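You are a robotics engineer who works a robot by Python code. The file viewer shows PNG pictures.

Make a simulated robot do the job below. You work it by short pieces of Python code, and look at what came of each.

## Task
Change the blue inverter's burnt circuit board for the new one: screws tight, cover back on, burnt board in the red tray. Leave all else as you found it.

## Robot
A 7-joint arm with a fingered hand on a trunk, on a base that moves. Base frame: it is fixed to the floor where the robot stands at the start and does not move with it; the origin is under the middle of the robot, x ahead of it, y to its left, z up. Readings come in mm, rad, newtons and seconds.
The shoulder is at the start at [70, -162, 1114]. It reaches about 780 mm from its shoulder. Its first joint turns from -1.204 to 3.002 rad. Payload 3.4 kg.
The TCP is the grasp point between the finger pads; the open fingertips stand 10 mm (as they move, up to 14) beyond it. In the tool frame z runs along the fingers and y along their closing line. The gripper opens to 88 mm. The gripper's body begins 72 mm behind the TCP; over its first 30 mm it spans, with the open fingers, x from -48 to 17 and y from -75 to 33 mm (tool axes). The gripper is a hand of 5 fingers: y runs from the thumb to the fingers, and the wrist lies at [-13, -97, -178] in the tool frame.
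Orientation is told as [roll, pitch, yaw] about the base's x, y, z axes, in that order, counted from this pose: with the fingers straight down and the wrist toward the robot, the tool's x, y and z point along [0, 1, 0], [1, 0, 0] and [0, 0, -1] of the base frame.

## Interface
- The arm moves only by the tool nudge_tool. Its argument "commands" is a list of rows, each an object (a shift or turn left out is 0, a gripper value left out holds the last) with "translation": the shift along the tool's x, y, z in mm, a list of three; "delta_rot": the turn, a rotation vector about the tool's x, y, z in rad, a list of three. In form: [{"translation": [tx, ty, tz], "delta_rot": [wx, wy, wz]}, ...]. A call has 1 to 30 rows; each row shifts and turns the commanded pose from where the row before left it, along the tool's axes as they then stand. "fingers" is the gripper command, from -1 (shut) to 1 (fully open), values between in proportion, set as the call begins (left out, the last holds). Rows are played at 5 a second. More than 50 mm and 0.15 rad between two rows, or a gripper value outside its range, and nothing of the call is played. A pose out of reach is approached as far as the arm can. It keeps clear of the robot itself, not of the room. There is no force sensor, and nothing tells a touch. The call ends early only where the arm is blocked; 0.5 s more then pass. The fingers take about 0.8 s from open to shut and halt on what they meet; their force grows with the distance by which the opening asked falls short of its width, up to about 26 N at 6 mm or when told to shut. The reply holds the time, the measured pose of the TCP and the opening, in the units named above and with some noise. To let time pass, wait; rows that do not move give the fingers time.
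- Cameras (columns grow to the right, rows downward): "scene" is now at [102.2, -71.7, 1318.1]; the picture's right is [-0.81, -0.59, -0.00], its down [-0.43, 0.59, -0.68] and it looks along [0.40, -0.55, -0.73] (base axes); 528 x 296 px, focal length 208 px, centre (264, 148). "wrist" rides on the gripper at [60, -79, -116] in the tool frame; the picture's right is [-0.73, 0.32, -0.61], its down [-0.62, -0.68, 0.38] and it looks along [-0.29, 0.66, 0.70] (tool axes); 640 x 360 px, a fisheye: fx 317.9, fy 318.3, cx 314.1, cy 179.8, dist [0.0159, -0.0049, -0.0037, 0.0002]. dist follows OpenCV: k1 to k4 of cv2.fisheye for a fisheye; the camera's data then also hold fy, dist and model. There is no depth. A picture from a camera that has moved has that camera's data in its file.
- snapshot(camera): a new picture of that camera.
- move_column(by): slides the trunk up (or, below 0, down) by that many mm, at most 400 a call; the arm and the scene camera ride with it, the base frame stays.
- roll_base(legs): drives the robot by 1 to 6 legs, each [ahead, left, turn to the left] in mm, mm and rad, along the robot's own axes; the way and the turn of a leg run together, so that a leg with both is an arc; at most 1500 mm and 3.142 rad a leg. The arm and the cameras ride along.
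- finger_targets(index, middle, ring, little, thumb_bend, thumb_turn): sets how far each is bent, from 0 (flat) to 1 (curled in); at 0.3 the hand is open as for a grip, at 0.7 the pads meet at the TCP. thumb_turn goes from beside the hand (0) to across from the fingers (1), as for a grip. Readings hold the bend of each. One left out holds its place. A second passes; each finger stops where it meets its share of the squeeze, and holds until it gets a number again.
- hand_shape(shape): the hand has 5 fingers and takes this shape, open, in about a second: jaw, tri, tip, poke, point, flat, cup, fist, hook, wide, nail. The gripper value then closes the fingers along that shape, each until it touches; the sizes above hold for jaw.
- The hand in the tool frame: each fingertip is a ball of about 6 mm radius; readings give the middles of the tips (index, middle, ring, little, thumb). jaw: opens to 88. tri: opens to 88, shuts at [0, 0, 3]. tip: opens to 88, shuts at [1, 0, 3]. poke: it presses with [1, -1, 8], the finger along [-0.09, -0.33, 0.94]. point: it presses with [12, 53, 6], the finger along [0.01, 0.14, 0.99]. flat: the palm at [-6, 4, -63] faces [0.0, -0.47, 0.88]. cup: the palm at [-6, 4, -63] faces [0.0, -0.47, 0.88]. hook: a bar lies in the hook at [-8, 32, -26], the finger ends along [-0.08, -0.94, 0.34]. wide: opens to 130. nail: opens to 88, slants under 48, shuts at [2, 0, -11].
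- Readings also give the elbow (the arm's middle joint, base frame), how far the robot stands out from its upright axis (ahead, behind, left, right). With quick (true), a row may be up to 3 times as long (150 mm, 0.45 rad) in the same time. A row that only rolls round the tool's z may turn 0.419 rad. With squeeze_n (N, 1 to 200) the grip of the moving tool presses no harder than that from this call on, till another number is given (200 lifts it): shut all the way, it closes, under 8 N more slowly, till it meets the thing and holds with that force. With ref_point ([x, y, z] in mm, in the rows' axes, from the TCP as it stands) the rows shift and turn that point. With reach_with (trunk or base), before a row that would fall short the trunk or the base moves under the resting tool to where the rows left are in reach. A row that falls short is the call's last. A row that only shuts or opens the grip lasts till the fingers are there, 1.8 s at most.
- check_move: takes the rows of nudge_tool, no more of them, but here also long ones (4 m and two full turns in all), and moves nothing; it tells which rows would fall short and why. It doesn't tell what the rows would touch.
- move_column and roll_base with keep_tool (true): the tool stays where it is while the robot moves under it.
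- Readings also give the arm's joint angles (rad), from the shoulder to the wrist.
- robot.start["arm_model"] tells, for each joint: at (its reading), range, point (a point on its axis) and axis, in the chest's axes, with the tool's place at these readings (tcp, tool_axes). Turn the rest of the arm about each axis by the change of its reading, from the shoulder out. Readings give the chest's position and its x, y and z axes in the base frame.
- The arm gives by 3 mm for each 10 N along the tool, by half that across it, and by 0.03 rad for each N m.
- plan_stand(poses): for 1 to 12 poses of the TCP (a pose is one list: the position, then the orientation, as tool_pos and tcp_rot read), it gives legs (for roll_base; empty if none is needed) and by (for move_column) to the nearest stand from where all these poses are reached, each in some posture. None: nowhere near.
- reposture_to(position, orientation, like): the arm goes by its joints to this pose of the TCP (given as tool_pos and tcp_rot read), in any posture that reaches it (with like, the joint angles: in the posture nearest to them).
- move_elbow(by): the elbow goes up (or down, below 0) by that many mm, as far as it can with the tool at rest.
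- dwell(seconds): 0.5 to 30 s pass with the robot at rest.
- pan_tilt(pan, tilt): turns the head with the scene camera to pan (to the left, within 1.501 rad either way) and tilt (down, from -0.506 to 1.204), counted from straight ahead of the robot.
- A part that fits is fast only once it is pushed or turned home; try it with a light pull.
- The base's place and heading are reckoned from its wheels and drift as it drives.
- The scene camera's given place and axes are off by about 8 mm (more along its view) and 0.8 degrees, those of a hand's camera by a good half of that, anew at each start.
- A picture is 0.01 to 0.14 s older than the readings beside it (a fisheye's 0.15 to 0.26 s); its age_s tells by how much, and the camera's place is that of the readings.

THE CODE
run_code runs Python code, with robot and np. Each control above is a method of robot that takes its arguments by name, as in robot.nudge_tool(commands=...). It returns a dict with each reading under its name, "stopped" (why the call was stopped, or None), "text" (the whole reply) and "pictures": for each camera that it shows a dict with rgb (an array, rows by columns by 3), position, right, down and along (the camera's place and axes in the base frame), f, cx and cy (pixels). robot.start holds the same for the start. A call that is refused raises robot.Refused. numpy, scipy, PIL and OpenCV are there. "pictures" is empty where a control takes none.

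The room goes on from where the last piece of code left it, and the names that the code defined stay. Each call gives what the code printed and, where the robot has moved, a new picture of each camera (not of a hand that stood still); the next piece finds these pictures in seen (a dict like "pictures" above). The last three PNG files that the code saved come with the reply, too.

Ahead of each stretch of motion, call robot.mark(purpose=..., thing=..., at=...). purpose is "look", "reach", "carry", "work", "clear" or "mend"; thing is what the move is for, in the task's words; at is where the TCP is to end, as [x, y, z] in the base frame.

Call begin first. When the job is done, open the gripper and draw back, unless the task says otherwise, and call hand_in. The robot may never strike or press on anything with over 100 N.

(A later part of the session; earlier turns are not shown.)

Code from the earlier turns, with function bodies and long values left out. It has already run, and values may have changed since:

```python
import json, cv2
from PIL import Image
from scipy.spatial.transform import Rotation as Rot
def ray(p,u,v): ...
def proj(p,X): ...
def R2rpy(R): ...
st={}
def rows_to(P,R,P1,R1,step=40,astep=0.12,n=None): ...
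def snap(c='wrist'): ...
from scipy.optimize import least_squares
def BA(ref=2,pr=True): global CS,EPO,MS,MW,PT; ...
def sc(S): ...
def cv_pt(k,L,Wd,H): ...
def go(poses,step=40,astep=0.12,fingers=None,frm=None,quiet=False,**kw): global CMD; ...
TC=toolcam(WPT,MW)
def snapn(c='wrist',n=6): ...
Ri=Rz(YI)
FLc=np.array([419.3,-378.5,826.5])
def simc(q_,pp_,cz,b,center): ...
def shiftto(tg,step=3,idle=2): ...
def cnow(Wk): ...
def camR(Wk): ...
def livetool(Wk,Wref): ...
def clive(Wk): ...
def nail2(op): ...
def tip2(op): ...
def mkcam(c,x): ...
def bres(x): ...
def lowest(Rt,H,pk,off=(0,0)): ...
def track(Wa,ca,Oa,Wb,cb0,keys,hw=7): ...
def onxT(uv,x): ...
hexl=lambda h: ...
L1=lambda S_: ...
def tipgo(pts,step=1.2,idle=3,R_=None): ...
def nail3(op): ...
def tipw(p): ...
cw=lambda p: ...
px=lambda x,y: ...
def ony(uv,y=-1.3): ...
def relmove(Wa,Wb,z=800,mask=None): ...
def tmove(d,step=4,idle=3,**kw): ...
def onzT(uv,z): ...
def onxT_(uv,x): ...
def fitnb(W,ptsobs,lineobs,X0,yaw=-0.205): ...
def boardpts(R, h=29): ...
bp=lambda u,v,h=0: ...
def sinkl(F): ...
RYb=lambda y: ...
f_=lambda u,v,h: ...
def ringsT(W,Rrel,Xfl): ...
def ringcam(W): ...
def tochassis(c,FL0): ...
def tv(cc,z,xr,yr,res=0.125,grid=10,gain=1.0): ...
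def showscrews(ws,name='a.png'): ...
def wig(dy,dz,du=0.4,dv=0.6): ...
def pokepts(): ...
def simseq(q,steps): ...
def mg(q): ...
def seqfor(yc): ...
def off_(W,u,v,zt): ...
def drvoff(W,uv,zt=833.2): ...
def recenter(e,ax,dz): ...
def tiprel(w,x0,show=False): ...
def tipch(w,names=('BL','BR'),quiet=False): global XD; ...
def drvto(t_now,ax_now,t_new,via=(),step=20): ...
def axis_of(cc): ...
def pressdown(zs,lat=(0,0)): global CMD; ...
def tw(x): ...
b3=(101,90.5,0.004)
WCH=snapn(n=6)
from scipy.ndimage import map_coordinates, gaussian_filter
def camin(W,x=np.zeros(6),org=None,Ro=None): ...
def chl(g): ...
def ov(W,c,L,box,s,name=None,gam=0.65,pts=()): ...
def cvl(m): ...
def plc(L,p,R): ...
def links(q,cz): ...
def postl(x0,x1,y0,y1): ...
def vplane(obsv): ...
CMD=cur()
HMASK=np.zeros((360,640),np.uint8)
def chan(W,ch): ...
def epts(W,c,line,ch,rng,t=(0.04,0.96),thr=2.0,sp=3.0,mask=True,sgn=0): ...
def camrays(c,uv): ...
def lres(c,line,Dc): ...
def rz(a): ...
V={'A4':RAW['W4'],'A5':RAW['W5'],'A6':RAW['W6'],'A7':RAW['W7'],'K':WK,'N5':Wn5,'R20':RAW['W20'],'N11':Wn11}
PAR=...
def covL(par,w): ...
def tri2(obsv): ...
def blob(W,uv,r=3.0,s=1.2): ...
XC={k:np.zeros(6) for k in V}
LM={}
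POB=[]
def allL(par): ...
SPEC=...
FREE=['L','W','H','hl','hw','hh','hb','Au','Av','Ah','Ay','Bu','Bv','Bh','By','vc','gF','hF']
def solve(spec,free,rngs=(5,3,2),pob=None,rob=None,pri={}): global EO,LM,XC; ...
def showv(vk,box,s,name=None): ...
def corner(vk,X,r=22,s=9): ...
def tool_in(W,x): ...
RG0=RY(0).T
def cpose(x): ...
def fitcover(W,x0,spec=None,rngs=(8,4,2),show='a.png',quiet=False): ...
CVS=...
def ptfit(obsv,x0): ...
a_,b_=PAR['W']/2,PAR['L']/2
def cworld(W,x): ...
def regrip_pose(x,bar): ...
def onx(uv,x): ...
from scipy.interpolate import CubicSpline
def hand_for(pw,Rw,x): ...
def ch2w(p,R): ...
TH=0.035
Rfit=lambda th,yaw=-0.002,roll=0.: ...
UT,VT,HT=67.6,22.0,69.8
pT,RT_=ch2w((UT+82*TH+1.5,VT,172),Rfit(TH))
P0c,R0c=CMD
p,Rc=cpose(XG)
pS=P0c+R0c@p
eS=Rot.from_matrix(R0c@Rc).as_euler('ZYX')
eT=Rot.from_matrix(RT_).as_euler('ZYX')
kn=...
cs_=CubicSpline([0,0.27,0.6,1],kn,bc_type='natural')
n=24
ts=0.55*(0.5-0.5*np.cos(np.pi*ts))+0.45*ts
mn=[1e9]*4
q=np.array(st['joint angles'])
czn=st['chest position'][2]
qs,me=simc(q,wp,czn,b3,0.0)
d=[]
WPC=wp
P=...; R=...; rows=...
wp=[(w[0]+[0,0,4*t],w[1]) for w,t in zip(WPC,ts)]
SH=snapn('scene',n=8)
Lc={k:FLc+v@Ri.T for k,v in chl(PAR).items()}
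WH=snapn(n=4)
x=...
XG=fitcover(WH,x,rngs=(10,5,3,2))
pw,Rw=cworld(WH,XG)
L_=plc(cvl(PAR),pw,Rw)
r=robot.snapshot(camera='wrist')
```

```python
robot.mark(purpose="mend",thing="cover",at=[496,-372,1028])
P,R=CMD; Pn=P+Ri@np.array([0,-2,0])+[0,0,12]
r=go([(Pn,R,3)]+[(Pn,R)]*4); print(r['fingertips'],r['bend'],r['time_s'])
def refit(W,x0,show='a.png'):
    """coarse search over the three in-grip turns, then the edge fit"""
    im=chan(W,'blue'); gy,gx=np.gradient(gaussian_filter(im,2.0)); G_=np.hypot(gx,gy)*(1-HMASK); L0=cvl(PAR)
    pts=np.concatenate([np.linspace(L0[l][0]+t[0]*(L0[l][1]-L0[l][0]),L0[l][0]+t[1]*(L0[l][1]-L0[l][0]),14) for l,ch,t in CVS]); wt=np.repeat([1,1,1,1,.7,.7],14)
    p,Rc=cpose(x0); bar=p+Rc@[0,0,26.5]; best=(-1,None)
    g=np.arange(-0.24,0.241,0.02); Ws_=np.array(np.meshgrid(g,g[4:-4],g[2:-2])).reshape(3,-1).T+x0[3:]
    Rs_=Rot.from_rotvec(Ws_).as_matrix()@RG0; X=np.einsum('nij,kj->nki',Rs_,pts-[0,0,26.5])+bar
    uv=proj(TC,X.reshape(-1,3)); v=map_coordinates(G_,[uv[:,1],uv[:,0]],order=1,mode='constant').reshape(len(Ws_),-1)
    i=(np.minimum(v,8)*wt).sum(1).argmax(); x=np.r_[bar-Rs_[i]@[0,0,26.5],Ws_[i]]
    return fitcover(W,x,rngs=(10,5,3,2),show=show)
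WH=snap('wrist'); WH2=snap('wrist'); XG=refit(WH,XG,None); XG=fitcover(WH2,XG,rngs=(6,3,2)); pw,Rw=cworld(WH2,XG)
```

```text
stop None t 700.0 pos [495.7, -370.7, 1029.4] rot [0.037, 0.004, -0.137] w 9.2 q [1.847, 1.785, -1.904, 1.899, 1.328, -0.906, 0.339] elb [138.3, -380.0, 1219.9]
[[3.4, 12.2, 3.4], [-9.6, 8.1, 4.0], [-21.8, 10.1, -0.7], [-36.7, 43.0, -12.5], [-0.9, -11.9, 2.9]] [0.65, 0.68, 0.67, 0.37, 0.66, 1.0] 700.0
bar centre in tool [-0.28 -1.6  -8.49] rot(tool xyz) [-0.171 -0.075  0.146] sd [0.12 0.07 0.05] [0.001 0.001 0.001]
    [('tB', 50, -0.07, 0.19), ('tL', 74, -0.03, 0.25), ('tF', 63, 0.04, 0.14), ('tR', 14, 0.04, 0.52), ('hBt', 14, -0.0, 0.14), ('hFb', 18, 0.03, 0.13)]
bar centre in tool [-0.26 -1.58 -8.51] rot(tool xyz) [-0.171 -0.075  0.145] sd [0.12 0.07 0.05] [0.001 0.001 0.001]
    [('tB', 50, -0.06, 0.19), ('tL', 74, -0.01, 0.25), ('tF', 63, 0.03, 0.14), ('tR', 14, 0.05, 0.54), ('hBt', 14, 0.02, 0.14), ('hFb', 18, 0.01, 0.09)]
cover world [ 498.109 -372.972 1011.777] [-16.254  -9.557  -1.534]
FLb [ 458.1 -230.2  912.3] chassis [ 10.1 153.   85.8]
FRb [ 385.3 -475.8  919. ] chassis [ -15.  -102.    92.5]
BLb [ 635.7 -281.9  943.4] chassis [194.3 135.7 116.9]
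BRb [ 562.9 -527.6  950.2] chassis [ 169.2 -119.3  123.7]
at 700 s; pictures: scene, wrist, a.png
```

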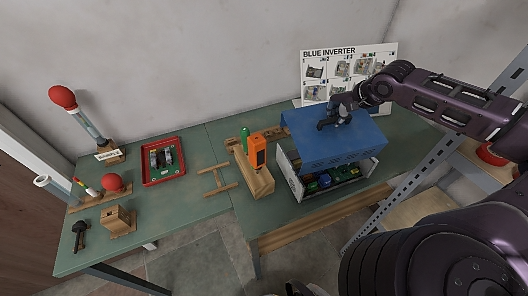

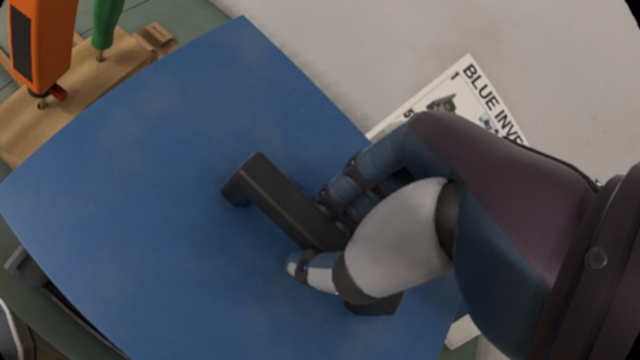

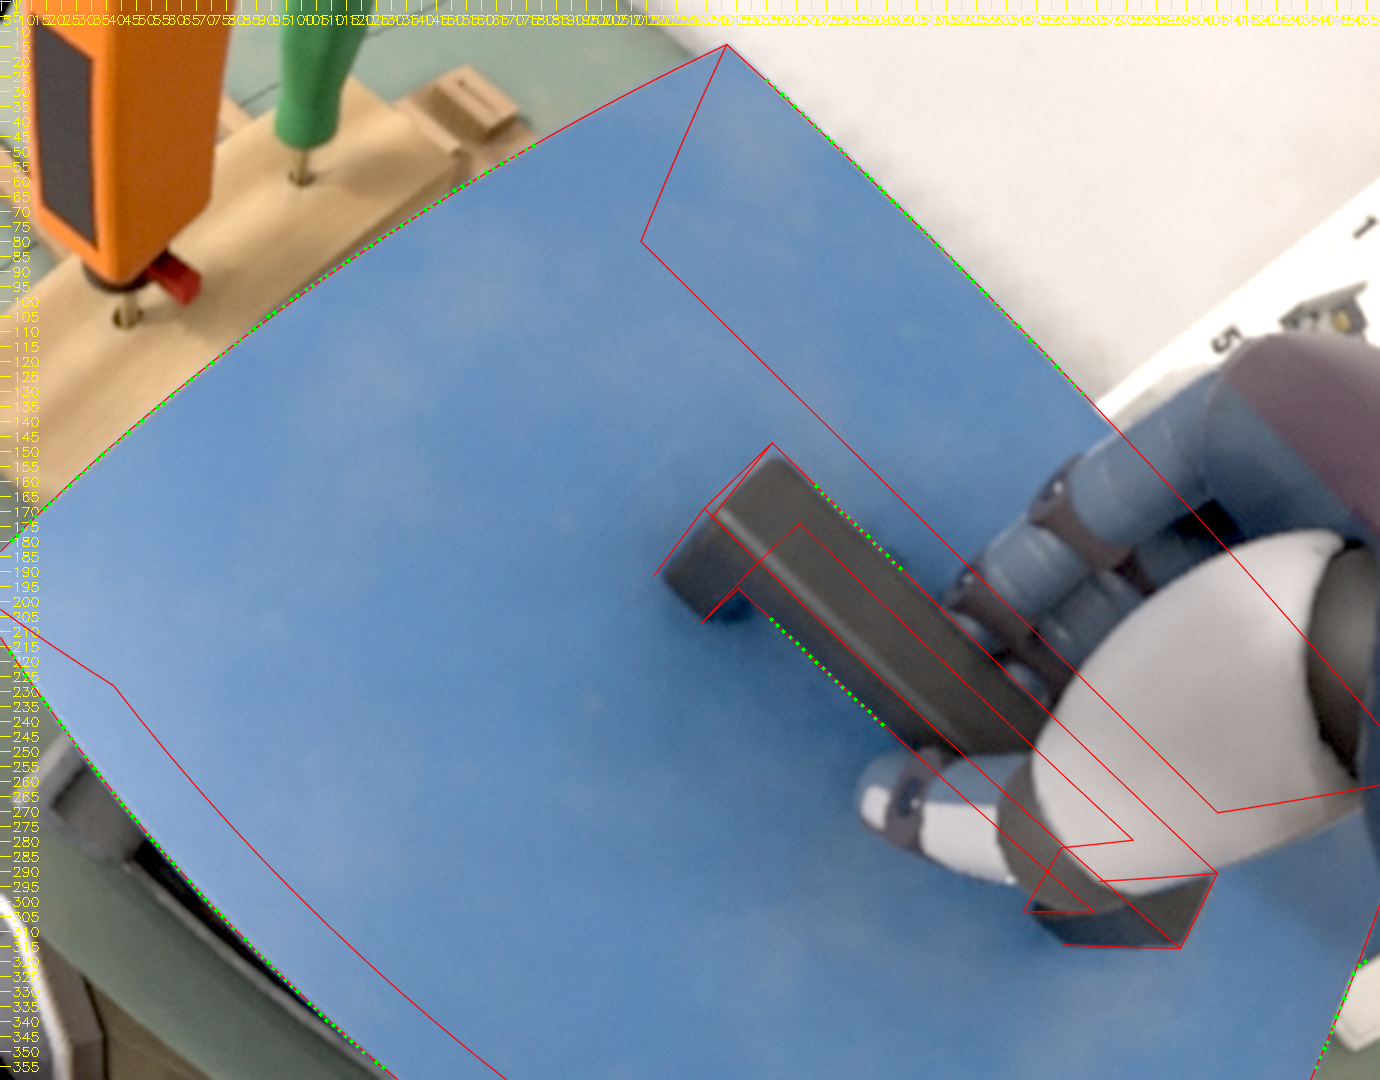

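```python
robot.mark(purpose="carry",thing="cover onto the inverter",at=[483,-369,1018])
def cover_by_front(uF,v,hF,th,yaw=-0.002,roll=0.):
    """cover pose (chassis frame) from the middle of its front wall's outer bottom edge"""
    Rc=Rfit(th,yaw,roll); return np.array([uF,v,hF],float)-Rc@np.array([-PAR['W']/2,0,-PAR['H']]),Rc
def cover_move(pn,Rn,pt,Rt,n,x=None,idle=3,dry=False):
    """move the held cover from its measured pose (pn,Rn) to (pt,Rt), both in the chassis frame, in n eased rows"""
    x=XG if x is None else x; P,R=CMD; p,Rc=cpose(x)
    Pn,Rn_=hand_for(*ch2w(pn,Rn),x); Pt,Rt_=hand_for(*ch2w(pt,Rt),x)
    w=Rot.from_matrix(Rt_@Rn_.T).as_rotvec(); ts=np.linspace(0,1,n+1)[1:]; ts=0.6*(0.5-0.5*np.cos(np.pi*ts))+0.4*ts
    wp=[(P+(Pt-Pn)*t,Rot.from_rotvec(w*t).as_matrix()@R) for t in ts]
    print('shift (u,v,h)',(Ri.T@(Pt-Pn)).round(1),'turn',(Ri.T@w).round(3))
    if dry: return wp
    r=go(wp+[wp[-1]]*idle); print(r['fingertips'][:3],r['fingertips'][4]); return r
def corners(pc,Rc):
    print('cover centre',pc.round(2),'yaw,pitch,roll (deg)',Rot.from_matrix(Rc).as_euler('ZYX',degrees=True).round(2))
    print('   ',{k:(pc+Rc@cv_pt(k,PAR['L'],PAR['W'],PAR['H'])).round(1).tolist() for k in ('FLb','FRb','BLb','BRb')})
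def cover_in(W,x,xc=np.zeros(6)):
    Pt_,Rt_=tool_in(W,xc); p,Rc=cpose(x); return Pt_+Rt_@p,Rt_@Rc
pn,Rn=cover_in(WH2,XG,np.array([1.2,0,-0.5,0,0,0])); corners(pn,Rn)
pt,Rt=cover_by_front(-28.2,22.0,90,-0.07); corners(pt,Rt)
cover_move(pn,Rn,pt,Rt,9)
WH=snapn(n=4); SH=snapn('scene',n=8); XG=refit(WH,XG); pn,Rn=cover_in(WH,XG,np.array([1.2,0,-0.5,0,0,0])); corners(pn,Rn)
L_=plc(cvl(PAR),*ch2w(pn,Rn)); L_.update(Lc)
ov(SH,sc(SH),L_,(265,85,405,210),9,'b.png')
```

```text
cover centre [ 77.55  20.31 184.78] yaw,pitch,roll (deg) [-5.37 -9.56 -1.53]
    {'FLb': [11.3, 153.0, 85.3], 'FRb': [-13.8, -102.0, 92.0], 'BLb': [195.5, 135.7, 116.4], 'BRb': [170.4, -119.3, 123.2]}
cover centre [ 59.68  21.82 178.06] yaw,pitch,roll (deg) [-0.11 -4.01  0.  ]
    {'FLb': [-27.9, 150.1, 90.0], 'FRb': [-28.5, -106.1, 90.0], 'BLb': [159.3, 149.8, 103.1], 'BRb': [158.7, -106.5, 103.1]}
shift (u,v,h) [-16.3   0.8  -6.5] turn [0.031 0.095 0.095]
stop None t 702.5 pos [479.8, -366.5, 1023.4] rot [0.073, 0.089, -0.041] w 9.2 q [1.834, 1.784, -1.887, 1.85, 1.489, -0.972, 0.154] elb [135.7, -378.7, 1224.2]
[[3.4, 12.2, 3.4], [-9.6, 8.1, 4.0], [-21.8, 10.1, -0.7]] [-0.9, -11.9, 2.9]
bar centre in tool [-0.21 -1.74 -8.25] rot(tool xyz) [-0.2   -0.081  0.148] sd [0.12 0.07 0.05] [0.001 0.001 0.001]
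    [('tB', 51, -0.01, 0.18), ('tL', 76, 0.0, 0.12), ('tF', 64, 0.01, 0.13), ('tR', 14, 0.1, 0.21), ('hBt', 14, -0.11, 0.1), ('hFb', 18, 0.1, 0.07)]
cover centre [ 60.28  22.07 178.38] yaw,pitch,roll (deg) [-0.3  -6.07 -0.38]
    {'FLb': [-23.6, 150.1, 86.4], 'FRb': [-25.1, -106.2, 88.1], 'BLb': [163.0, 149.1, 106.2], 'BRb': [161.5, -107.1, 107.9]}
at 703 s; pictures: scene, wrist, a.png, b.png
```

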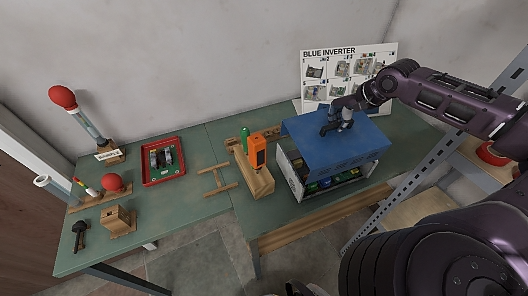

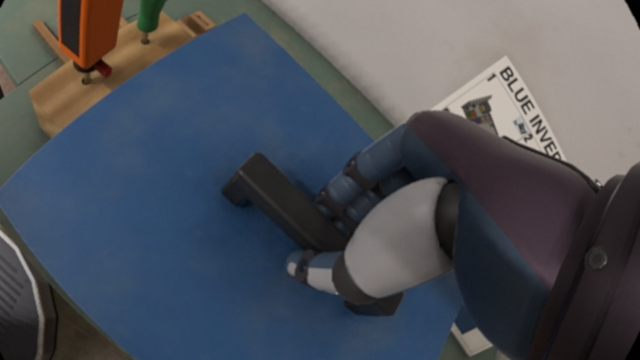

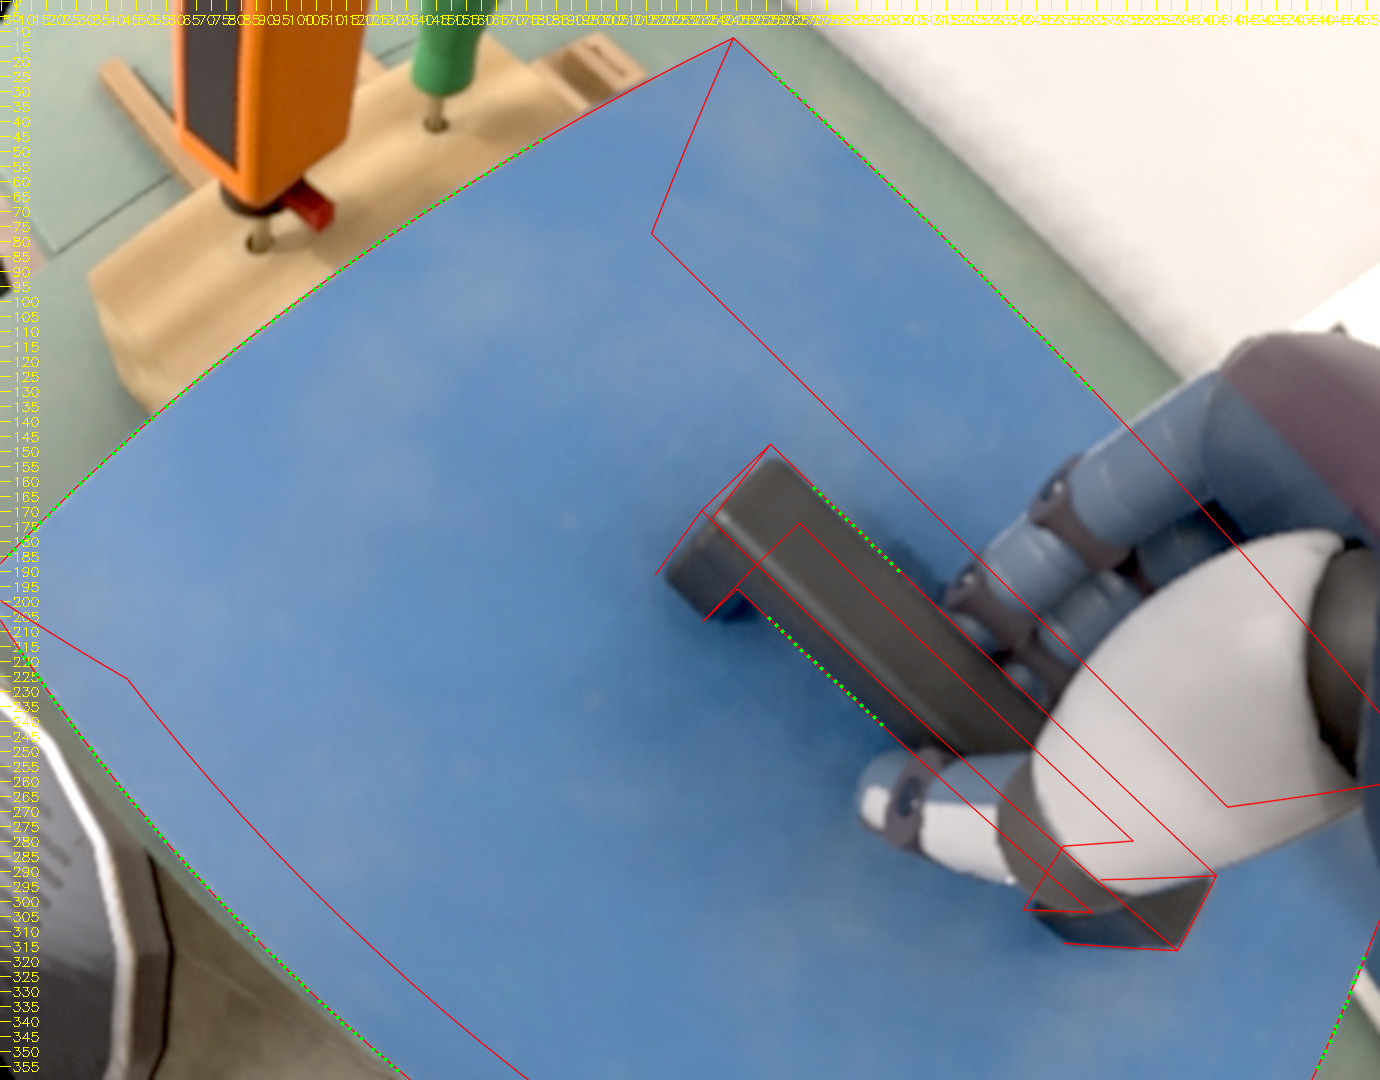

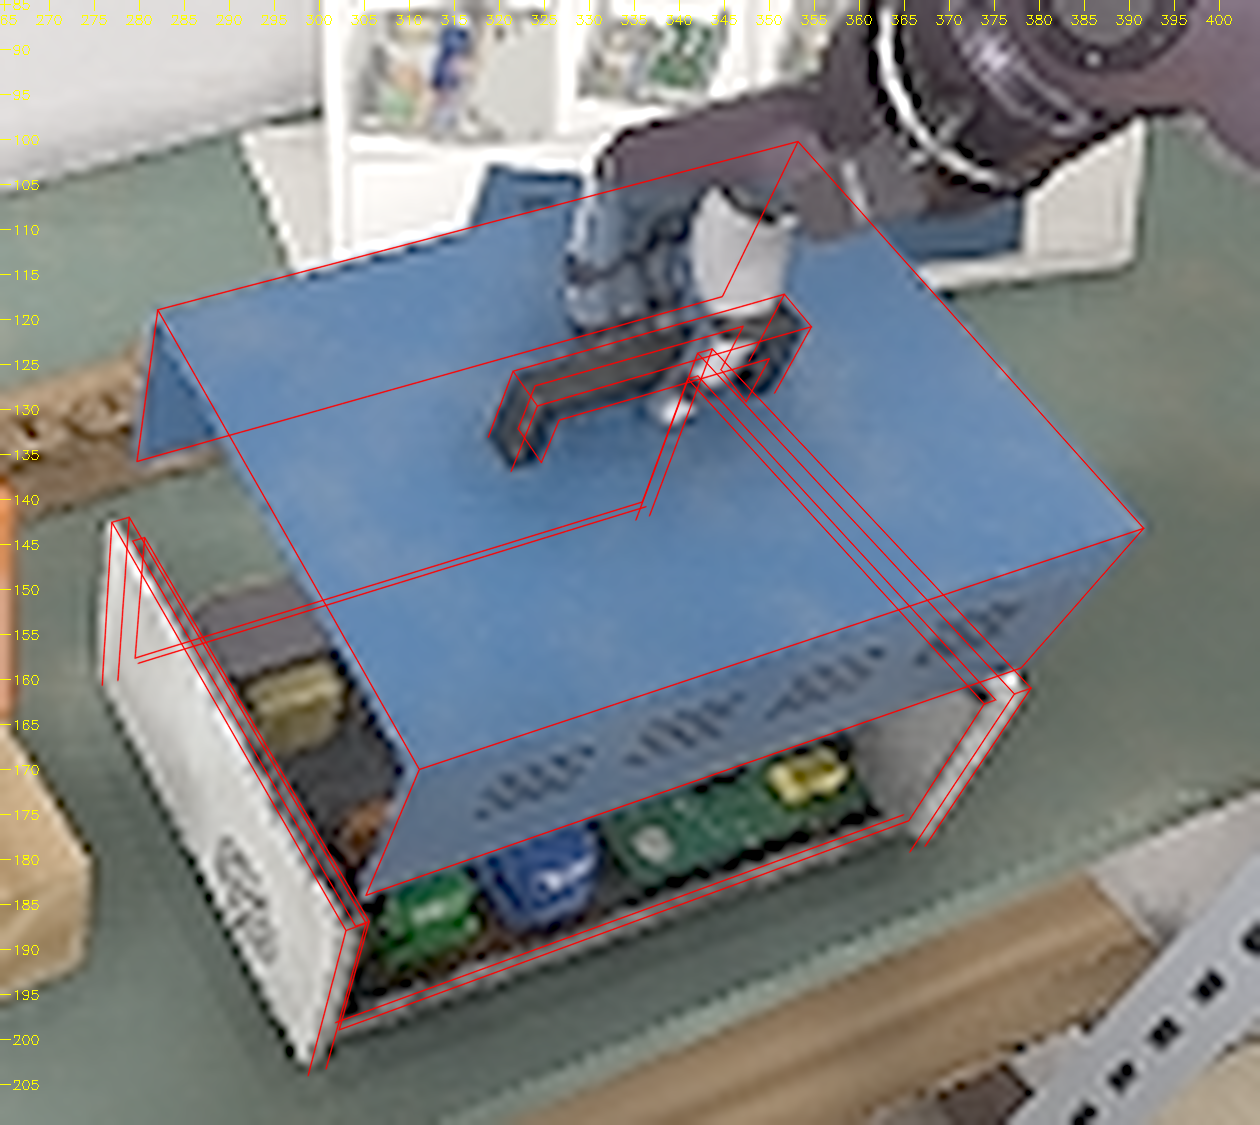

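```python
def pmatch(Wr,cr,X,nrm,W,c,half,rng=5,ch='lum'):
    """pixel of X in W: a plane patch around X, taken from Wr, is slid over W"""
    nrm=np.array(nrm,float)/np.linalg.norm(nrm); e1=np.cross(nrm,[0,1,0.3]); e1/=np.linalg.norm(e1); e2=np.cross(nrm,e1)
    g=np.linspace(-half,half,21); Q=X+g[:,None,None]*e1+g[None,:,None]*e2; Q=Q.reshape(-1,3)
    ur=proj(cr,Q); u=proj(c,Q)
    if u.min()<1 or u[:,0].max()>638 or u[:,1].max()>358: return None
    a=map_coordinates(chan(Wr,ch),[ur[:,1],ur[:,0]],order=1); a=(a-a.mean())/a.std(); im=chan(W,ch)
    def nc(d):
        v=map_coordinates(im,[u[:,1]+d[1],u[:,0]+d[0]],order=1,mode='nearest'); return float(a@(v-v.mean())/(v.std()+1e-6)/len(a))
    d=np.zeros(2)
    for stp,k in ((1,rng),(0.25,4),(0.05,4)):
        ds=[d+stp*np.array([i,j]) for i in range(-k,k+1) for j in range(-k,k+1)]; vs=[nc(x) for x in ds]; d=ds[int(np.argmax(vs))]
    return proj(c,X)+d,max(vs),d
cCH=camin(WCH,XC['CH'])
sh=[Ri.T@(PT[k]-FLc) for k in ('shBL','shBR','shTL')]; nSh=np.cross(sh[1]-sh[0],sh[2]-sh[0]); nSh/=np.linalg.norm(nSh)
def onplane(c,uv,p0,n):
    o,d=ray(c,*uv); return o+d*((p0-o)@n)/(d@n)
LP={}
for k,uv,hf in (('B',(444,73),13),('one',(426,77),11),('U',(458,90),13),('five',(381,113),11),('shc',(441,58),12)): LP[k]=[onplane(cCH,uv,sh[0],nSh),nSh,hf]
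for k,uv,hf in (('gh',(88.5,68.5),8),('oh',(36.7,117),7),('bk',(27,174),9)): LP[k]=[onplane(cCH,uv,np.array([0,0,43.5]),np.array([0,0,1.])),np.array([0,0,1.]),hf]
LP['rk']=[onplane(cCH,(143,36),np.array([0,0,-5.]),np.array([0,0,1.])),np.array([0,0,1.]),14]
for k,(X,n_,hf) in LP.items():
    for it in range(2):
        ob=[(cCH,proj(cCH,X))]; info=[]
        for vk in ('A4','A5','A6','A7','W47','R22','W45','R21','N5'):
            c=camin(V[vk],XC[vk]); m=pmatch(WCH,cCH,X,n_,V[vk],c,hf)
            if m and m[1]>0.88 and not HMASK[int(m[0][1]),int(m[0][0])]: ob.append((c,m[0])); info.append(vk)
        if len(ob)>1:
            o,d=ray(cCH,*proj(cCH,X)); d=d/np.linalg.norm(d); X0=X.copy()
            s=least_squares(lambda t:np.r_[np.concatenate([proj(c,X0+t*d)-uv for c,uv in ob[1:]])/0.3,t/6],[0.],loss='soft_l1'); X=X0+s.x*d
    LP[k][0]=X; print(k,X.round(1),[(v,(proj(c,X)-uv).round(1).tolist()) for v,(c,uv) in zip(info,ob[1:])])
```

```text
B [435.5 -80.3 229. ] [('A4', [-1.0, -0.7]), ('A5', [-1.0, -0.4]), ('A6', [-0.6, -1.1]), ('A7', [-0.3, -1.7]), ('R22', [-0.2, 0.0])]
one [425.3 -66.4 206.1] [('A4', [-0.9, -0.6]), ('A5', [-0.9, -0.3]), ('A6', [-0.6, -1.0]), ('A7', [-0.3, -1.6]), ('R22', [-0.1, 0.0])]
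U [ 430.3 -113.   231.1] [('A4', [-0.9, -0.8]), ('A5', [-1.0, -0.5]), ('A6', [-0.5, -1.2]), ('A7', [-0.2, -1.8]), ('W47', [-0.1, -0.6]), ('R22', [-0.2, -0.1])]
five [385.9 -59.3 129.8] [('A4', [-0.5, -0.5]), ('A6', [-0.5, -0.7]), ('A7', [-0.5, -1.0]), ('W47', [-0.0, -0.4]), ('R22', [-0.1, 0.2]), ('W45', [-0.4, -0.5])]
shc [446.4 -62.3 237.4] [('A4', [-0.9, -0.5]), ('A5', [-1.0, -0.4]), ('A6', [-0.8, -1.0]), ('R22', [-0.2, 0.0])]
gh [176.5 260.   46.5] [('A4', [0.0, -0.1]), ('A5', [0.4, 0.3]), ('A6', [0.2, 0.2])]
oh [ 93.2 252.8  44.7] [('A4', [0.1, 0.0]), ('A5', [0.6, -0.7]), ('A6', [1.1, 0.1]), ('A7', [1.3, 0.0])]
bk [ 48.3 219.7  30.9] [('A4', [0.3, -0.1]), ('A5', [0.5, -0.6]), ('A6', [1.6, 1.0])]
rk [312.2 284.7  -1.5] [('A4', [0.0, 0.0]), ('A5', [-0.0, 0.9]), ('A6', [0.7, 0.5])]
at 703 s; pictures: none, as the robot has not moved
```

```python
POB2=list(POB); NM={}
for k,(X,n_,hf) in LP.items():
    kk=('h_'+k) if k not in ('bk','oh','rk') else ('x_'+k); NM[k]=kk; LM[kk]=X.copy(); POB2.append(('CH',kk,proj(cCH,X)))
    for vk in ('A4','A5','A6','A7','W47','R22','W45','R21','N5'):
        c=camin(V[vk],XC[vk]); m=pmatch(WCH,cCH,X,n_,V[vk],c,hf)
        if m and m[1]>0.88 and not HMASK[int(m[0][1]),int(m[0][0])]: POB2.append((vk,kk,m[0]))
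solve(SPEC,FREE,rngs=(2,),pob=POB2,pri={'hw':(14,1),'hb':(11,1)})
for vk in V:
    c=camin(V[vk],XC[vk]); print(vk,[(k,(proj(c,LM[k])-uv).round(1).tolist()) for v_,k,uv in POB2 if v_==vk and k[0]!='s'])
```

```text
{'L': (256.52, 0.65), 'W': (187.72, 0.48), 'H': (81.85, 0.37), 'hl': (99.1, 0.48), 'hw': (14.81, 0.12), 'hh': (32.17, 0.18), 'hb': (11.03, 0.21), 'Au': (68.12, 0.28), 'Av': (22.04, 0.18), 'Ah': (69.41, 0.61), 'Ay': (-0.0021, 0.0007), 'Bu': (89.17, 0.43), 'Bv': (-246.61, 0.81), 'Bh': (57.2, 0.7), 'By': (-1.5182, 0.0029), 'vc': (21.73, 0.18), 'gF': (128.82, 0.33), 'hF': (75.76, 0.58)}
A4 [ 0.1  1.  -1.7] [-2.5 -3.7 -0.5] [('AtB', 48, -0.02, 0.1), ('AtL', 49, 0.02, 0.18), ('AhBt', 27, 0.04, 0.14), ('AhFb', 21, 0.07, 0.1), ('LFo', 48, -0.03, 0.1), ('AbF', 66, -0.2, 0.16), ('RFo', 18, 0.06, 0.1), ('AtR', 18, -0.16, 0.13)]
A5 [ 5.   1.  -2.1] [-1.2  3.4  0.8] [('AtB', 65, -0.01, 0.09), ('AtL', 58, 0.08, 0.16), ('AhBt', 31, 0.25, 0.22), ('AhFb', 24, -0.21, 0.22), ('LFo', 57, -0.03, 0.05), ('AtF', 35, -0.07, 0.17), ('RFo', 4, -0.01, 0.03), ('AtR', 4, -0.12, 0.05)]
A6 [1.8 0.3 3.5] [-1.5  2.9  0.7] [('AtB', 73, 0.02, 0.08), ('AtL', 72, 0.01, 0.23), ('AhBt', 29, -0.07, 0.16), ('AhFb', 26, -0.07, 0.13), ('LFo', 71, -0.04, 0.07), ('AtF', 40, 0.08, 0.14), ('RFo', 7, 0.04, 0.07), ('AtR', 6, 0.08, 0.07)]
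A7 [2.2 0.3 2.2] [ 1.   1.2 -0.6] [('AtB', 53, -0.03, 0.07), ('AtL', 84, -0.13, 0.28), ('AhBt', 35, -0.02, 0.14), ('AhFb', 28, -0.01, 0.17), ('LFo', 77, 0.03, 0.07), ('AtF', 45, 0.04, 0.12), ('RFo', 19, -0.01, 0.12), ('AtR', 16, 0.09, 0.11)]
K [-1.7 -0.4 -0.3] [ 2.7 -2.5 -4.6] [('BtB', 53, -0.05, 0.18), ('BtL', 60, 0.05, 0.2), ('BtF', 44, 0.0, 0.07), ('BtR', 7, 0.02, 0.09), ('BhBt', 36, -0.09, 0.15), ('BhFb', 26, 0.12, 0.08), ('BpFLo', 4, 0.68, 0.32), ('BheL', 5, -1.16, 0.57)]
N5 [ 0.5  0.8 -1.4] [ 2.2 -2.6  3.8] [('BtB', 32, -0.03, 0.12), ('BtL', 13, -0.06, 0.13), ('BvFL', 13, 0.05, 0.16), ('BhBt', 26, 0.11, 0.16), ('BhFb', 18, -0.04, 0.1), ('BpFLo', 5, 0.18, 0.15)]
R20 [-0.5 -0.1 -0.7] [ 1.5 -1.2  2.5] [('BtL', 16, 0.0, 0.06), ('BvFL', 14, -0.14, 0.19), ('BtB', 9, 0.01, 0.17), ('RFo', 53, -0.02, 0.08)]
N11 [2.  0.5 0. ] [0.2 4.1 3.3] [('BtL', 11, 0.08, 0.07), ('BvFL', 15, 0.18, 0.16), ('BbF', 5, 0.16, 0.18), ('BtB', 10, 0.15, 0.26), ('RFo', 17, 0.06, 0.11)]
CH [ 0.9 -1.5 -0.6] [1.4 0.4 0.4] [('LFo', 65, 0.06, 0.06)]
W45 [ 2.1  1.6 -0.6] [2.3 0.9 1.6] [('LFo', 42, -0.04, 0.1)]
R21 [ 0.5 -0.5 -0.1] [-0.9  0.6  0.3] [('RFo', 16, -0.03, 0.03)]
R22 [ 1.4 -0.6 -0.1] [ 0.4 -0.3 -0.6] []
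W47 [ 1.  -0.4  0.4] [1.4 0.3 1.1] [('LFo', 62, -0.04, 0.05), ('RFo', 3, -0.09, 0.93)]
{'h1': array([286.99,  49.02, -13.36]), 'h2': array([327.77,  27.81, -13.08]), 'h3': array([289.13,   3.06, -13.54]), 's1': array([306.19, 134.95, -11.34]), 's2': array([307.39,  92.65, -11.73]), 'h_B': array([440.69, -83.62, 227.81]), 'h_one': array([430.2 , -69.25, 204.82]), 'h_U': array([ 435.14, -116.53,  229.89]), 'h_five': array([387.95, -60.84, 128.9 ]), 'h_shc': array([450.45, -64.87, 236.7 ]), 'h_gh': array([177.98, 261.03,  45.17]), 'x_oh': array([ 93.09, 253.01,  44.7 ]), 'x_bk': array([ 47.49, 218.38,  34.65]), 'x_rk': array([318.12, 288.35,  -6.44])}
A4 [('h1', [-0.0, 0.2]), ('h2', [-0.0, -0.1]), ('h3', [0.2, 0.1]), ('h_B', [-0.1, -0.0]), ('h_one', [-0.0, 0.0]), ('h_U', [-0.0, 0.0]), ('h_five', [0.0, -0.0]), ('h_shc', [0.0, 0.0]), ('h_gh', [-0.2, -0.1]), ('x_oh', [-0.5, 0.2]), ('x_bk', [0.1, -0.5]), ('x_rk', [-0.3, -0.2])]
A5 [('h1', [-0.0, -0.1]), ('h2', [-0.0, -0.0]), ('h3', [-0.1, -0.0]), ('h_B', [0.0, -0.0]), ('h_one', [0.0, 0.0]), ('h_U', [-0.0, 0.0]), ('h_shc', [0.0, -0.0]), ('h_gh', [0.2, 0.1]), ('x_oh', [-0.1, -0.3]), ('x_bk', [-0.3, -0.3]), ('x_rk', [-0.1, 0.1])]
A6 [('h1', [-0.0, 0.1]), ('h2', [0.1, 0.1]), ('h3', [-0.1, -0.1]), ('h_B', [0.0, -0.0]), ('h_one', [-0.0, 0.0]), ('h_U', [0.0, -0.0]), ('h_five', [0.0, -0.0]), ('h_shc', [-0.0, -0.0]), ('h_gh', [-0.0, -0.0]), ('x_oh', [0.2, 0.1]), ('x_bk', [0.5, 0.7]), ('x_rk', [0.5, 0.1])]
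A7 [('h1', [0.0, 0.0]), ('h2', [0.2, 0.1]), ('h3', [0.3, 0.1]), ('h_B', [-0.0, -0.0]), ('h_one', [-0.0, -0.1]), ('h_U', [-0.0, -0.1]), ('h_five', [-0.1, -0.1]), ('x_oh', [0.4, -0.2])]
K []
N5 [('h1', [-0.0, 0.0]), ('h2', [0.0, -0.0]), ('h3', [-0.1, 0.0])]
R20 [('h1', [0.1, -0.1]), ('h2', [-0.0, -0.0]), ('h3', [0.1, 0.0])]
N11 [('h1', [-0.1, 0.1]), ('h2', [-0.0, -0.0]), ('h3', [-0.1, 0.2])]
CH [('h1', [-0.2, 0.0]), ('h2', [-0.2, -0.1]), ('h3', [-0.1, -0.1]), ('h_B', [0.0, 0.0]), ('h_one', [0.1, 0.0]), ('h_U', [0.0, 0.1]), ('h_five', [0.0, -0.0]), ('h_shc', [-0.0, 0.0]), ('h_gh', [0.0, 0.1]), ('x_oh', [-0.3, 0.3]), ('x_bk', [-0.3, 0.1]), ('x_rk', [-0.1, -0.0])]
W45 [('h1', [-0.0, -0.0]), ('h2', [-0.3, -0.1]), ('h3', [0.2, 0.0]), ('h_five', [-0.0, 0.0])]
R21 [('h1', [-0.0, -0.0]), ('h2', [0.3, 0.1]), ('h3', [0.0, -0.2])]
R22 [('h1', [0.2, -0.2]), ('h2', [-0.1, 0.0]), ('h_B', [0.0, -0.0]), ('h_one', [-0.0, -0.0]), ('h_U', [-0.0, -0.0]), ('h_five', [0.0, 0.3]), ('h_shc', [0.0, 0.0])]
W47 [('h1', [0.1, 0.1]), ('h2', [0.0, -0.0]), ('h3', [-0.1, 0.1]), ('h_U', [0.0, 0.0]), ('h_five', [0.1, -0.0])]
at 703 s; pictures: none, as the robot has not moved
```

```python
cCH=camin(WCH,XC['CH']); UT,VT,HT=68.05,21.9,PAR['Ah']; PAR['uc']=68.0
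XL=np.array([1.2,-0.5,-0.5,0,0,0])
def locate(W,x0=None,quiet=False):
    x=(XL if x0 is None else x0).copy(); covp=proj(TC,np.concatenate([np.linspace(*l,30) for k,l in plc(cvl(PAR),*cpose(XG)).items() if k in('tF','tL','tB','tR')]))
    cm=np.zeros((360,640),np.uint8); cv2.fillPoly(cm,[cv2.convexHull(np.clip(covp,-500,1200).astype(np.int32))],1); cm=cv2.dilate(cm|HMASK,np.ones((7,7),np.uint8))
    for it in range(2):
        c=camin(W,x); ob=[]
        for k,(X_,n_,hf) in LP.items():
            X=LM[NM[k]]; uv=proj(c,X)
            if not(4<uv[0]<636 and 4<uv[1]<356) or cm[int(uv[1]),int(uv[0])]: continue
            m=pmatch(WCH,cCH,X,n_,W,c,hf,rng=5 if it==0 else 2)
            if m and m[1]>0.85: ob.append((k,X,m[0],0.12 if NM[k][0]=='h' else 0.3))
        for k in ('h1','h2','h3'):
            uv=proj(c,LM[k])
            if 6<uv[0]<634 and 6<uv[1]<354 and not cm[int(uv[1]),int(uv[0])]:
                u2,val,ok=blob(W,uv,3.0,1.2)
                if ok and val>3: ob.append((k,LM[k],u2,0.15))
        res=lambda y:np.concatenate([(proj(camin(W,y),X)-uv)/s for k,X,uv,s in ob]+[(y-[1.2,-0.3,-0.5,0,0.001,0.001])/[1.5,1.5,1.5,.003,.003,.003]])
        s=least_squares(res,x,loss='soft_l1',x_scale=[1,1,1,.003,.003,.003]); x=s.x
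    cov=np.linalg.inv(s.jac.T@s.jac)
    def fb(y):
        pc,Rc=cover_in(W,XG,y); return np.r_[pc+Rc@cv_pt('FLb',PAR['L'],PAR['W'],PAR['H']),pc+Rc@cv_pt('FRb',PAR['L'],PAR['W'],PAR['H'])]
    J=np.array([(fb(x+np.eye(6)[i]*e)-fb(x))/e for i,e in enumerate([.1,.1,.1,1e-4,1e-4,1e-4])]).T
    if not quiet: print('cam corr',x[:3].round(1),(x[3:]*1e3).round(1),[(k,(proj(camin(W,x),X)-uv).round(1).tolist()) for k,X,uv,s_ in ob],'sd FLb,FRb',np.sqrt(np.diag(J@cov@J.T)).round(2))
    return x
XG=fitcover(WH,XG,rngs=(3,2),show=None)
XL=locate(WH); pn,Rn=cover_in(WH,XG,XL); corners(pn,Rn)
# head camera cross-check
def scin(S,x=np.zeros(6)):
    s=sc(S); c=dict(s); D=Rot.from_rotvec(x[3:]).as_matrix(); c['position']=Ri.T@(s['position']-FLc)+x[:3]
    for k in ('right','down','along'): c[k]=D@Ri.T@s[k]
    return c
def chl2(g):
    L=chl(g); vi=g['vc']+g['gF']; vo=vi+g['tF']; u0,u1=g['uc']-g['wF'],g['uc']+g['wF']
    L['LFbo']=np.array([(u0,vo,-24.),(u1,vo,-24.)]); return L
L_=plc(cvl(PAR),pn,Rn); L_.update(chl2(PAR)); c=scin(SH)
a1=ov(SH,c,L_,(292,165,322,205),20); a2=ov(SH,c,L_,(358,143,398,183),20)
Image.fromarray(np.hstack([a1,a2])).save('a.png')
```

```text
bar centre in tool [-0.32 -1.74 -8.14] rot(tool xyz) [-0.2   -0.08   0.148] sd [0.12 0.07 0.05] [0.001 0.001 0.001]
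    [('tB', 51, -0.0, 0.17), ('tL', 76, -0.01, 0.11), ('tF', 64, 0.01, 0.13), ('tR', 14, 0.1, 0.22), ('hBt', 14, -0.11, 0.11), ('hFb', 18, 0.12, 0.07)]
cam corr [ 2.5 -1.2 -1.2] [-0.1  1.1 -1.6] [('B', [0.0, -0.0]), ('one', [-0.0, 0.0]), ('U', [0.0, -0.0]), ('shc', [0.0, -0.0]), ('gh', [0.0, 0.0]), ('oh', [-0.0, -0.0]), ('rk', [-0.0, -0.0])] sd FLb,FRb [0.19 0.71 0.82 0.34 0.71 0.85]
cover centre [ 61.33  20.66 177.5 ] yaw,pitch,roll (deg) [-0.39 -6.03 -0.35]
    {'FLb': [-22.5, 149.0, 85.5], 'FRb': [-24.3, -107.5, 87.0], 'BLb': [164.2, 147.7, 105.2], 'BRb': [162.3, -108.8, 106.8]}
at 703 s; pictures: a.png
```

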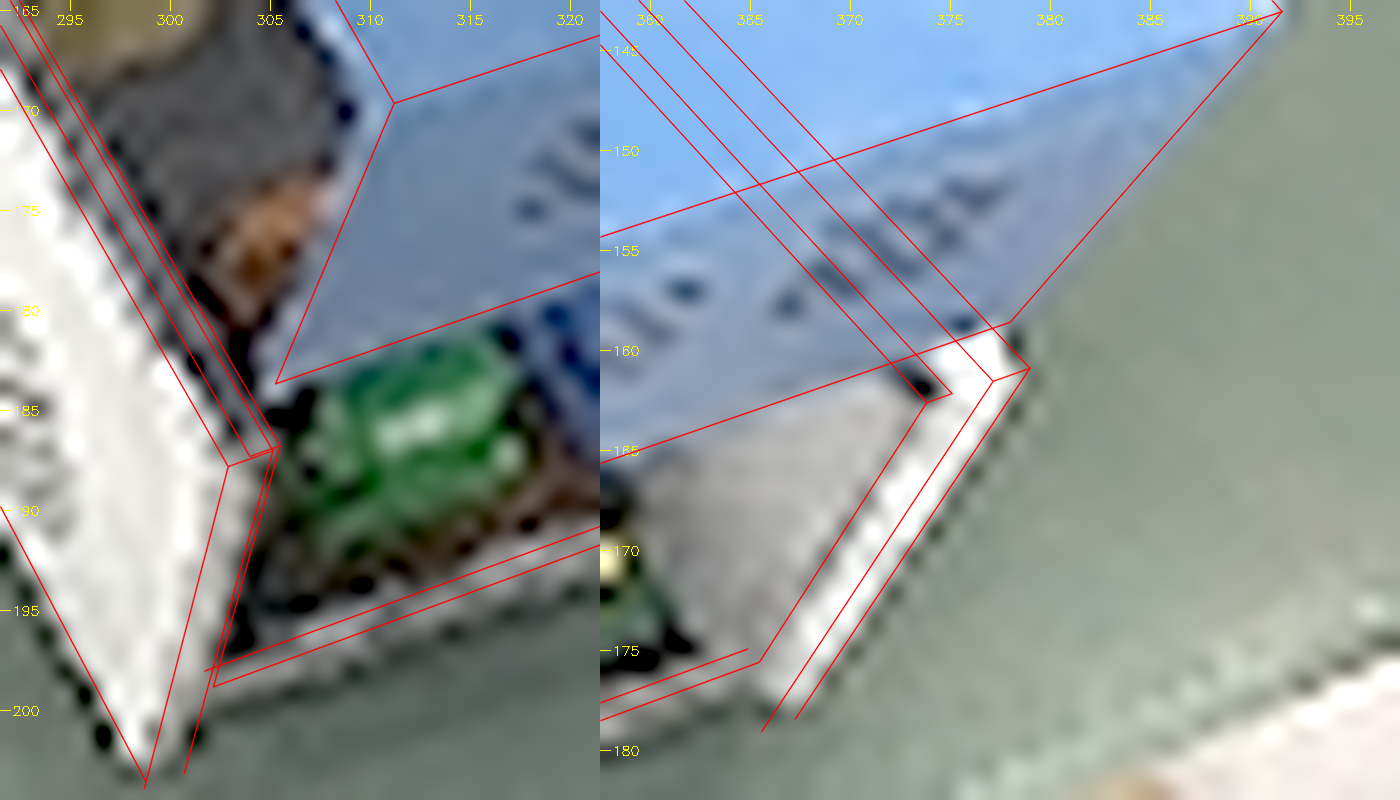

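```python
SSP=[('c','bF','blue',(0.05,0.6)),('c','bF','blue',(0.8,0.97)),('c','tB','blue',(0.72,0.97)),('c','tL','blue',(0.05,0.6)),('c','vFL','blue',(0.1,0.8)),('c','vBL','blue',(0.1,0.9)),('c','tR','blue',(0.05,0.55)),('c','vFR','blue',(0.1,0.9)),
     ('k','LFbo','lum',(0.1,0.9)),('k','LFvob','lum',(0.1,0.85)),('k','RFvof','lum',(0.1,0.85)),('k','LIvf','lum',(0.15,0.9))]
def scenefit(S,pn,Rn,spec=None,show='a.png'):
    spec=spec or SSP; x=np.zeros(9); Lk=chl2(PAR); L0=cvl(PAR)
    def lines(x): return {'k':Lk,'c':plc(L0,pn+x[6:9],Rn)}
    for rng_ in (2,1.5):
        c=scin(S,x[:6]); Ls=lines(x); E=[]
        for o,l,ch,t in spec:
            e=epts(S,c,Ls[o][l],ch,rng_,t,sp=1.5,thr=3)
            if len(e): E.append((o,l,e,camrays(c,e)))
        def res(y):
            c=scin(S,y[:6]); Ls=lines(y)
            return np.concatenate([lres(c,Ls[o][l],D)/0.25/np.sqrt(len(e)) for o,l,e,D in E]+[y/[3,3,3,.006,.006,.006,0.4,3,1.0]])
        s=least_squares(res,x,x_scale=[1,1,1,.003,.003,.003,1,1,1]); x=s.x
    c=scin(S,x[:6]); Ls=lines(x); print('scene: cover shift',x[6:].round(2),'sd',np.sqrt(np.diag(np.linalg.inv(s.jac.T@s.jac)))[6:].round(2),'cam',x[:3].round(1),(x[3:6]*1e3).round(1),[(l,len(e),round(float(np.median(lres(c,Ls[o][l],D))),2)) for o,l,e,D in E])
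    if show: ov(S,c,[Ls[o][l] for o,l,e,D in E],(265,95,405,210),9,show,pts=[p for o,l,e,D in E for p in e])
    return x
xs_=scenefit(SH,pn,Rn)
```

```text
scene: cover shift [-0.33  1.2  -0.48] sd [0.38 0.83 0.93] cam [ 1.4 -4.9 -0.3] [2.9 1.7 2.5] [('bF', 28, 0.19), ('bF', 8, -0.4), ('tB', 14, -0.17), ('tL', 23, -0.14), ('vFL', 8, 0.49), ('vBL', 10, -0.16), ('tR', 21, 0.5), ('vFR', 11, -0.0), ('LFbo', 27, 0.37), ('LFvob', 10, 0.09), ('RFvof', 11, 0.16), ('LIvf', 7, 0.31)]
at 703 s; pictures: a.png
```

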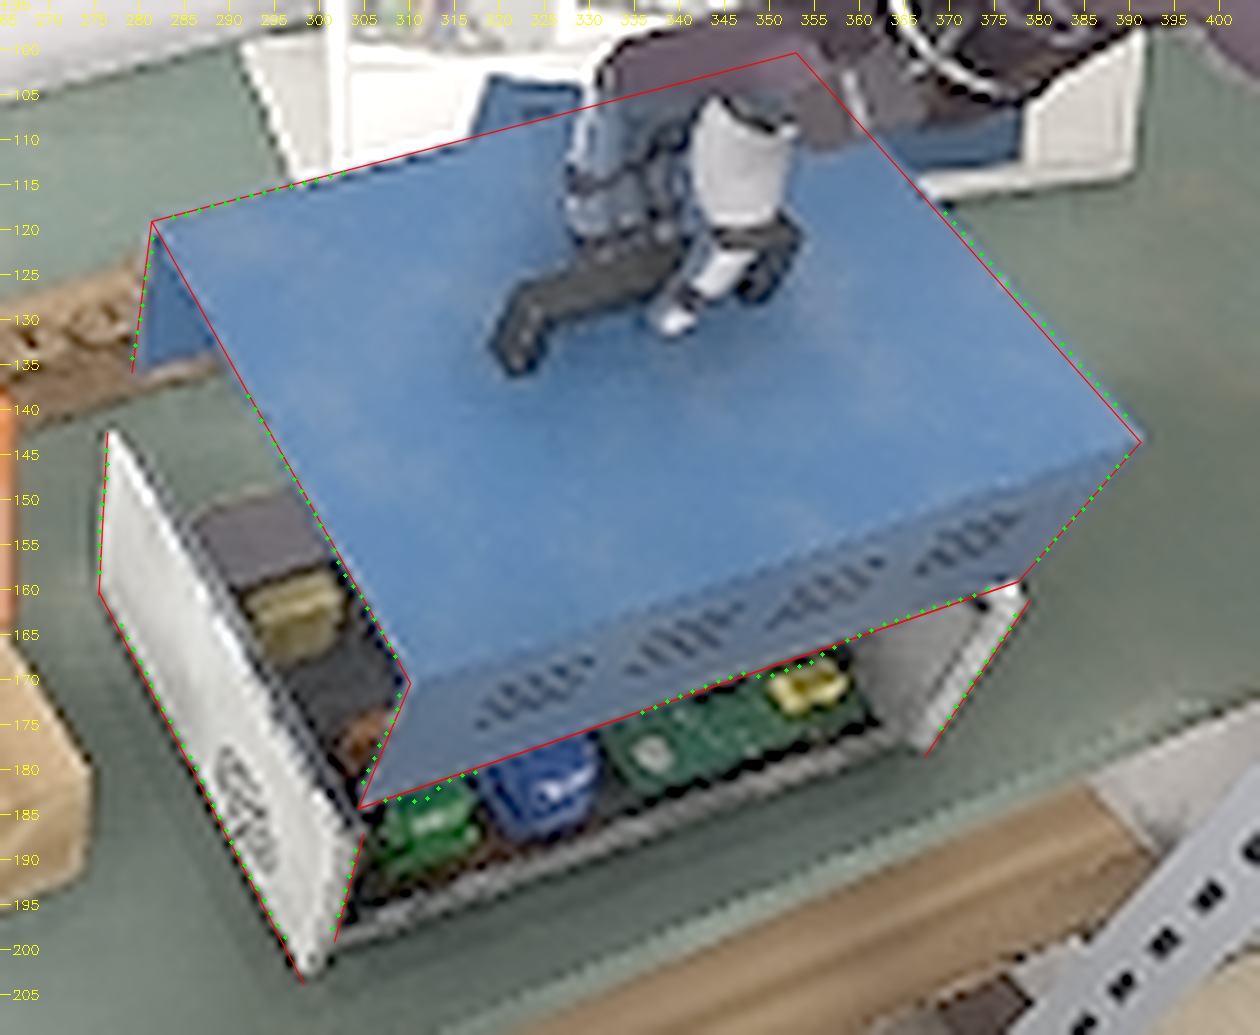

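```python
def measure(dv=0.5,show='a.png',n=3):
    global XG,XL,WH,pn,Rn
    WH=snapn(n=n); XG=refit(WH,XG,show); XL=locate(WH,XL); pn,Rn=cover_in(WH,XG,XL); pn=pn+[0,dv,0]; corners(pn,Rn)
pn=pn+[0,0.5,0]
pt,Rt=cover_by_front(-27.6,21.9,80.5,-0.105,yaw=-0.002)
cover_move(pn,Rn,pt,Rt,5)
measure()
```

```text
shift (u,v,h) [-4.2  0.4 -5.8] turn [0.006 0.    0.005]
stop None t 704.2 pos [477.6, -367.3, 1016.6] rot [0.075, 0.094, -0.033] w 9.2 q [1.824, 1.792, -1.897, 1.854, 1.496, -0.953, 0.138] elb [132.3, -380.5, 1221.1]
[[3.4, 12.2, 3.4], [-9.6, 8.1, 4.0], [-21.8, 10.1, -0.7]] [-0.9, -11.9, 2.9]
bar centre in tool [-0.29 -1.82 -8.08] rot(tool xyz) [-0.213 -0.087  0.145] sd [0.12 0.06 0.05] [0.001 0.001 0.001]
    [('tB', 51, -0.02, 0.19), ('tL', 76, -0.01, 0.11), ('tF', 63, -0.0, 0.11), ('tR', 14, 0.09, 0.15), ('hBt', 14, -0.13, 0.16), ('hFb', 18, 0.1, 0.06)]
cam corr [ 1.2 -0.  -0.3] [ 1.9  1.3 -0.3] [('B', [0.0, 0.0]), ('one', [-0.0, 0.0]), ('U', [-0.0, -0.0]), ('shc', [-0.0, 0.0]), ('gh', [0.0, -0.0]), ('oh', [-0.1, -0.0]), ('rk', [0.3, -0.0])] sd FLb,FRb [0.2  0.66 0.78 0.32 0.66 0.83]
cover centre [ 58.21  21.39 171.51] yaw,pitch,roll (deg) [ 0.26 -6.48 -0.55]
    {'FLb': [-26.3, 148.5, 78.4], 'FRb': [-25.4, -108.0, 80.8], 'BLb': [160.3, 149.3, 99.6], 'BRb': [161.2, -107.2, 102.0]}
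at 704 s; pictures: scene, wrist, a.png
```

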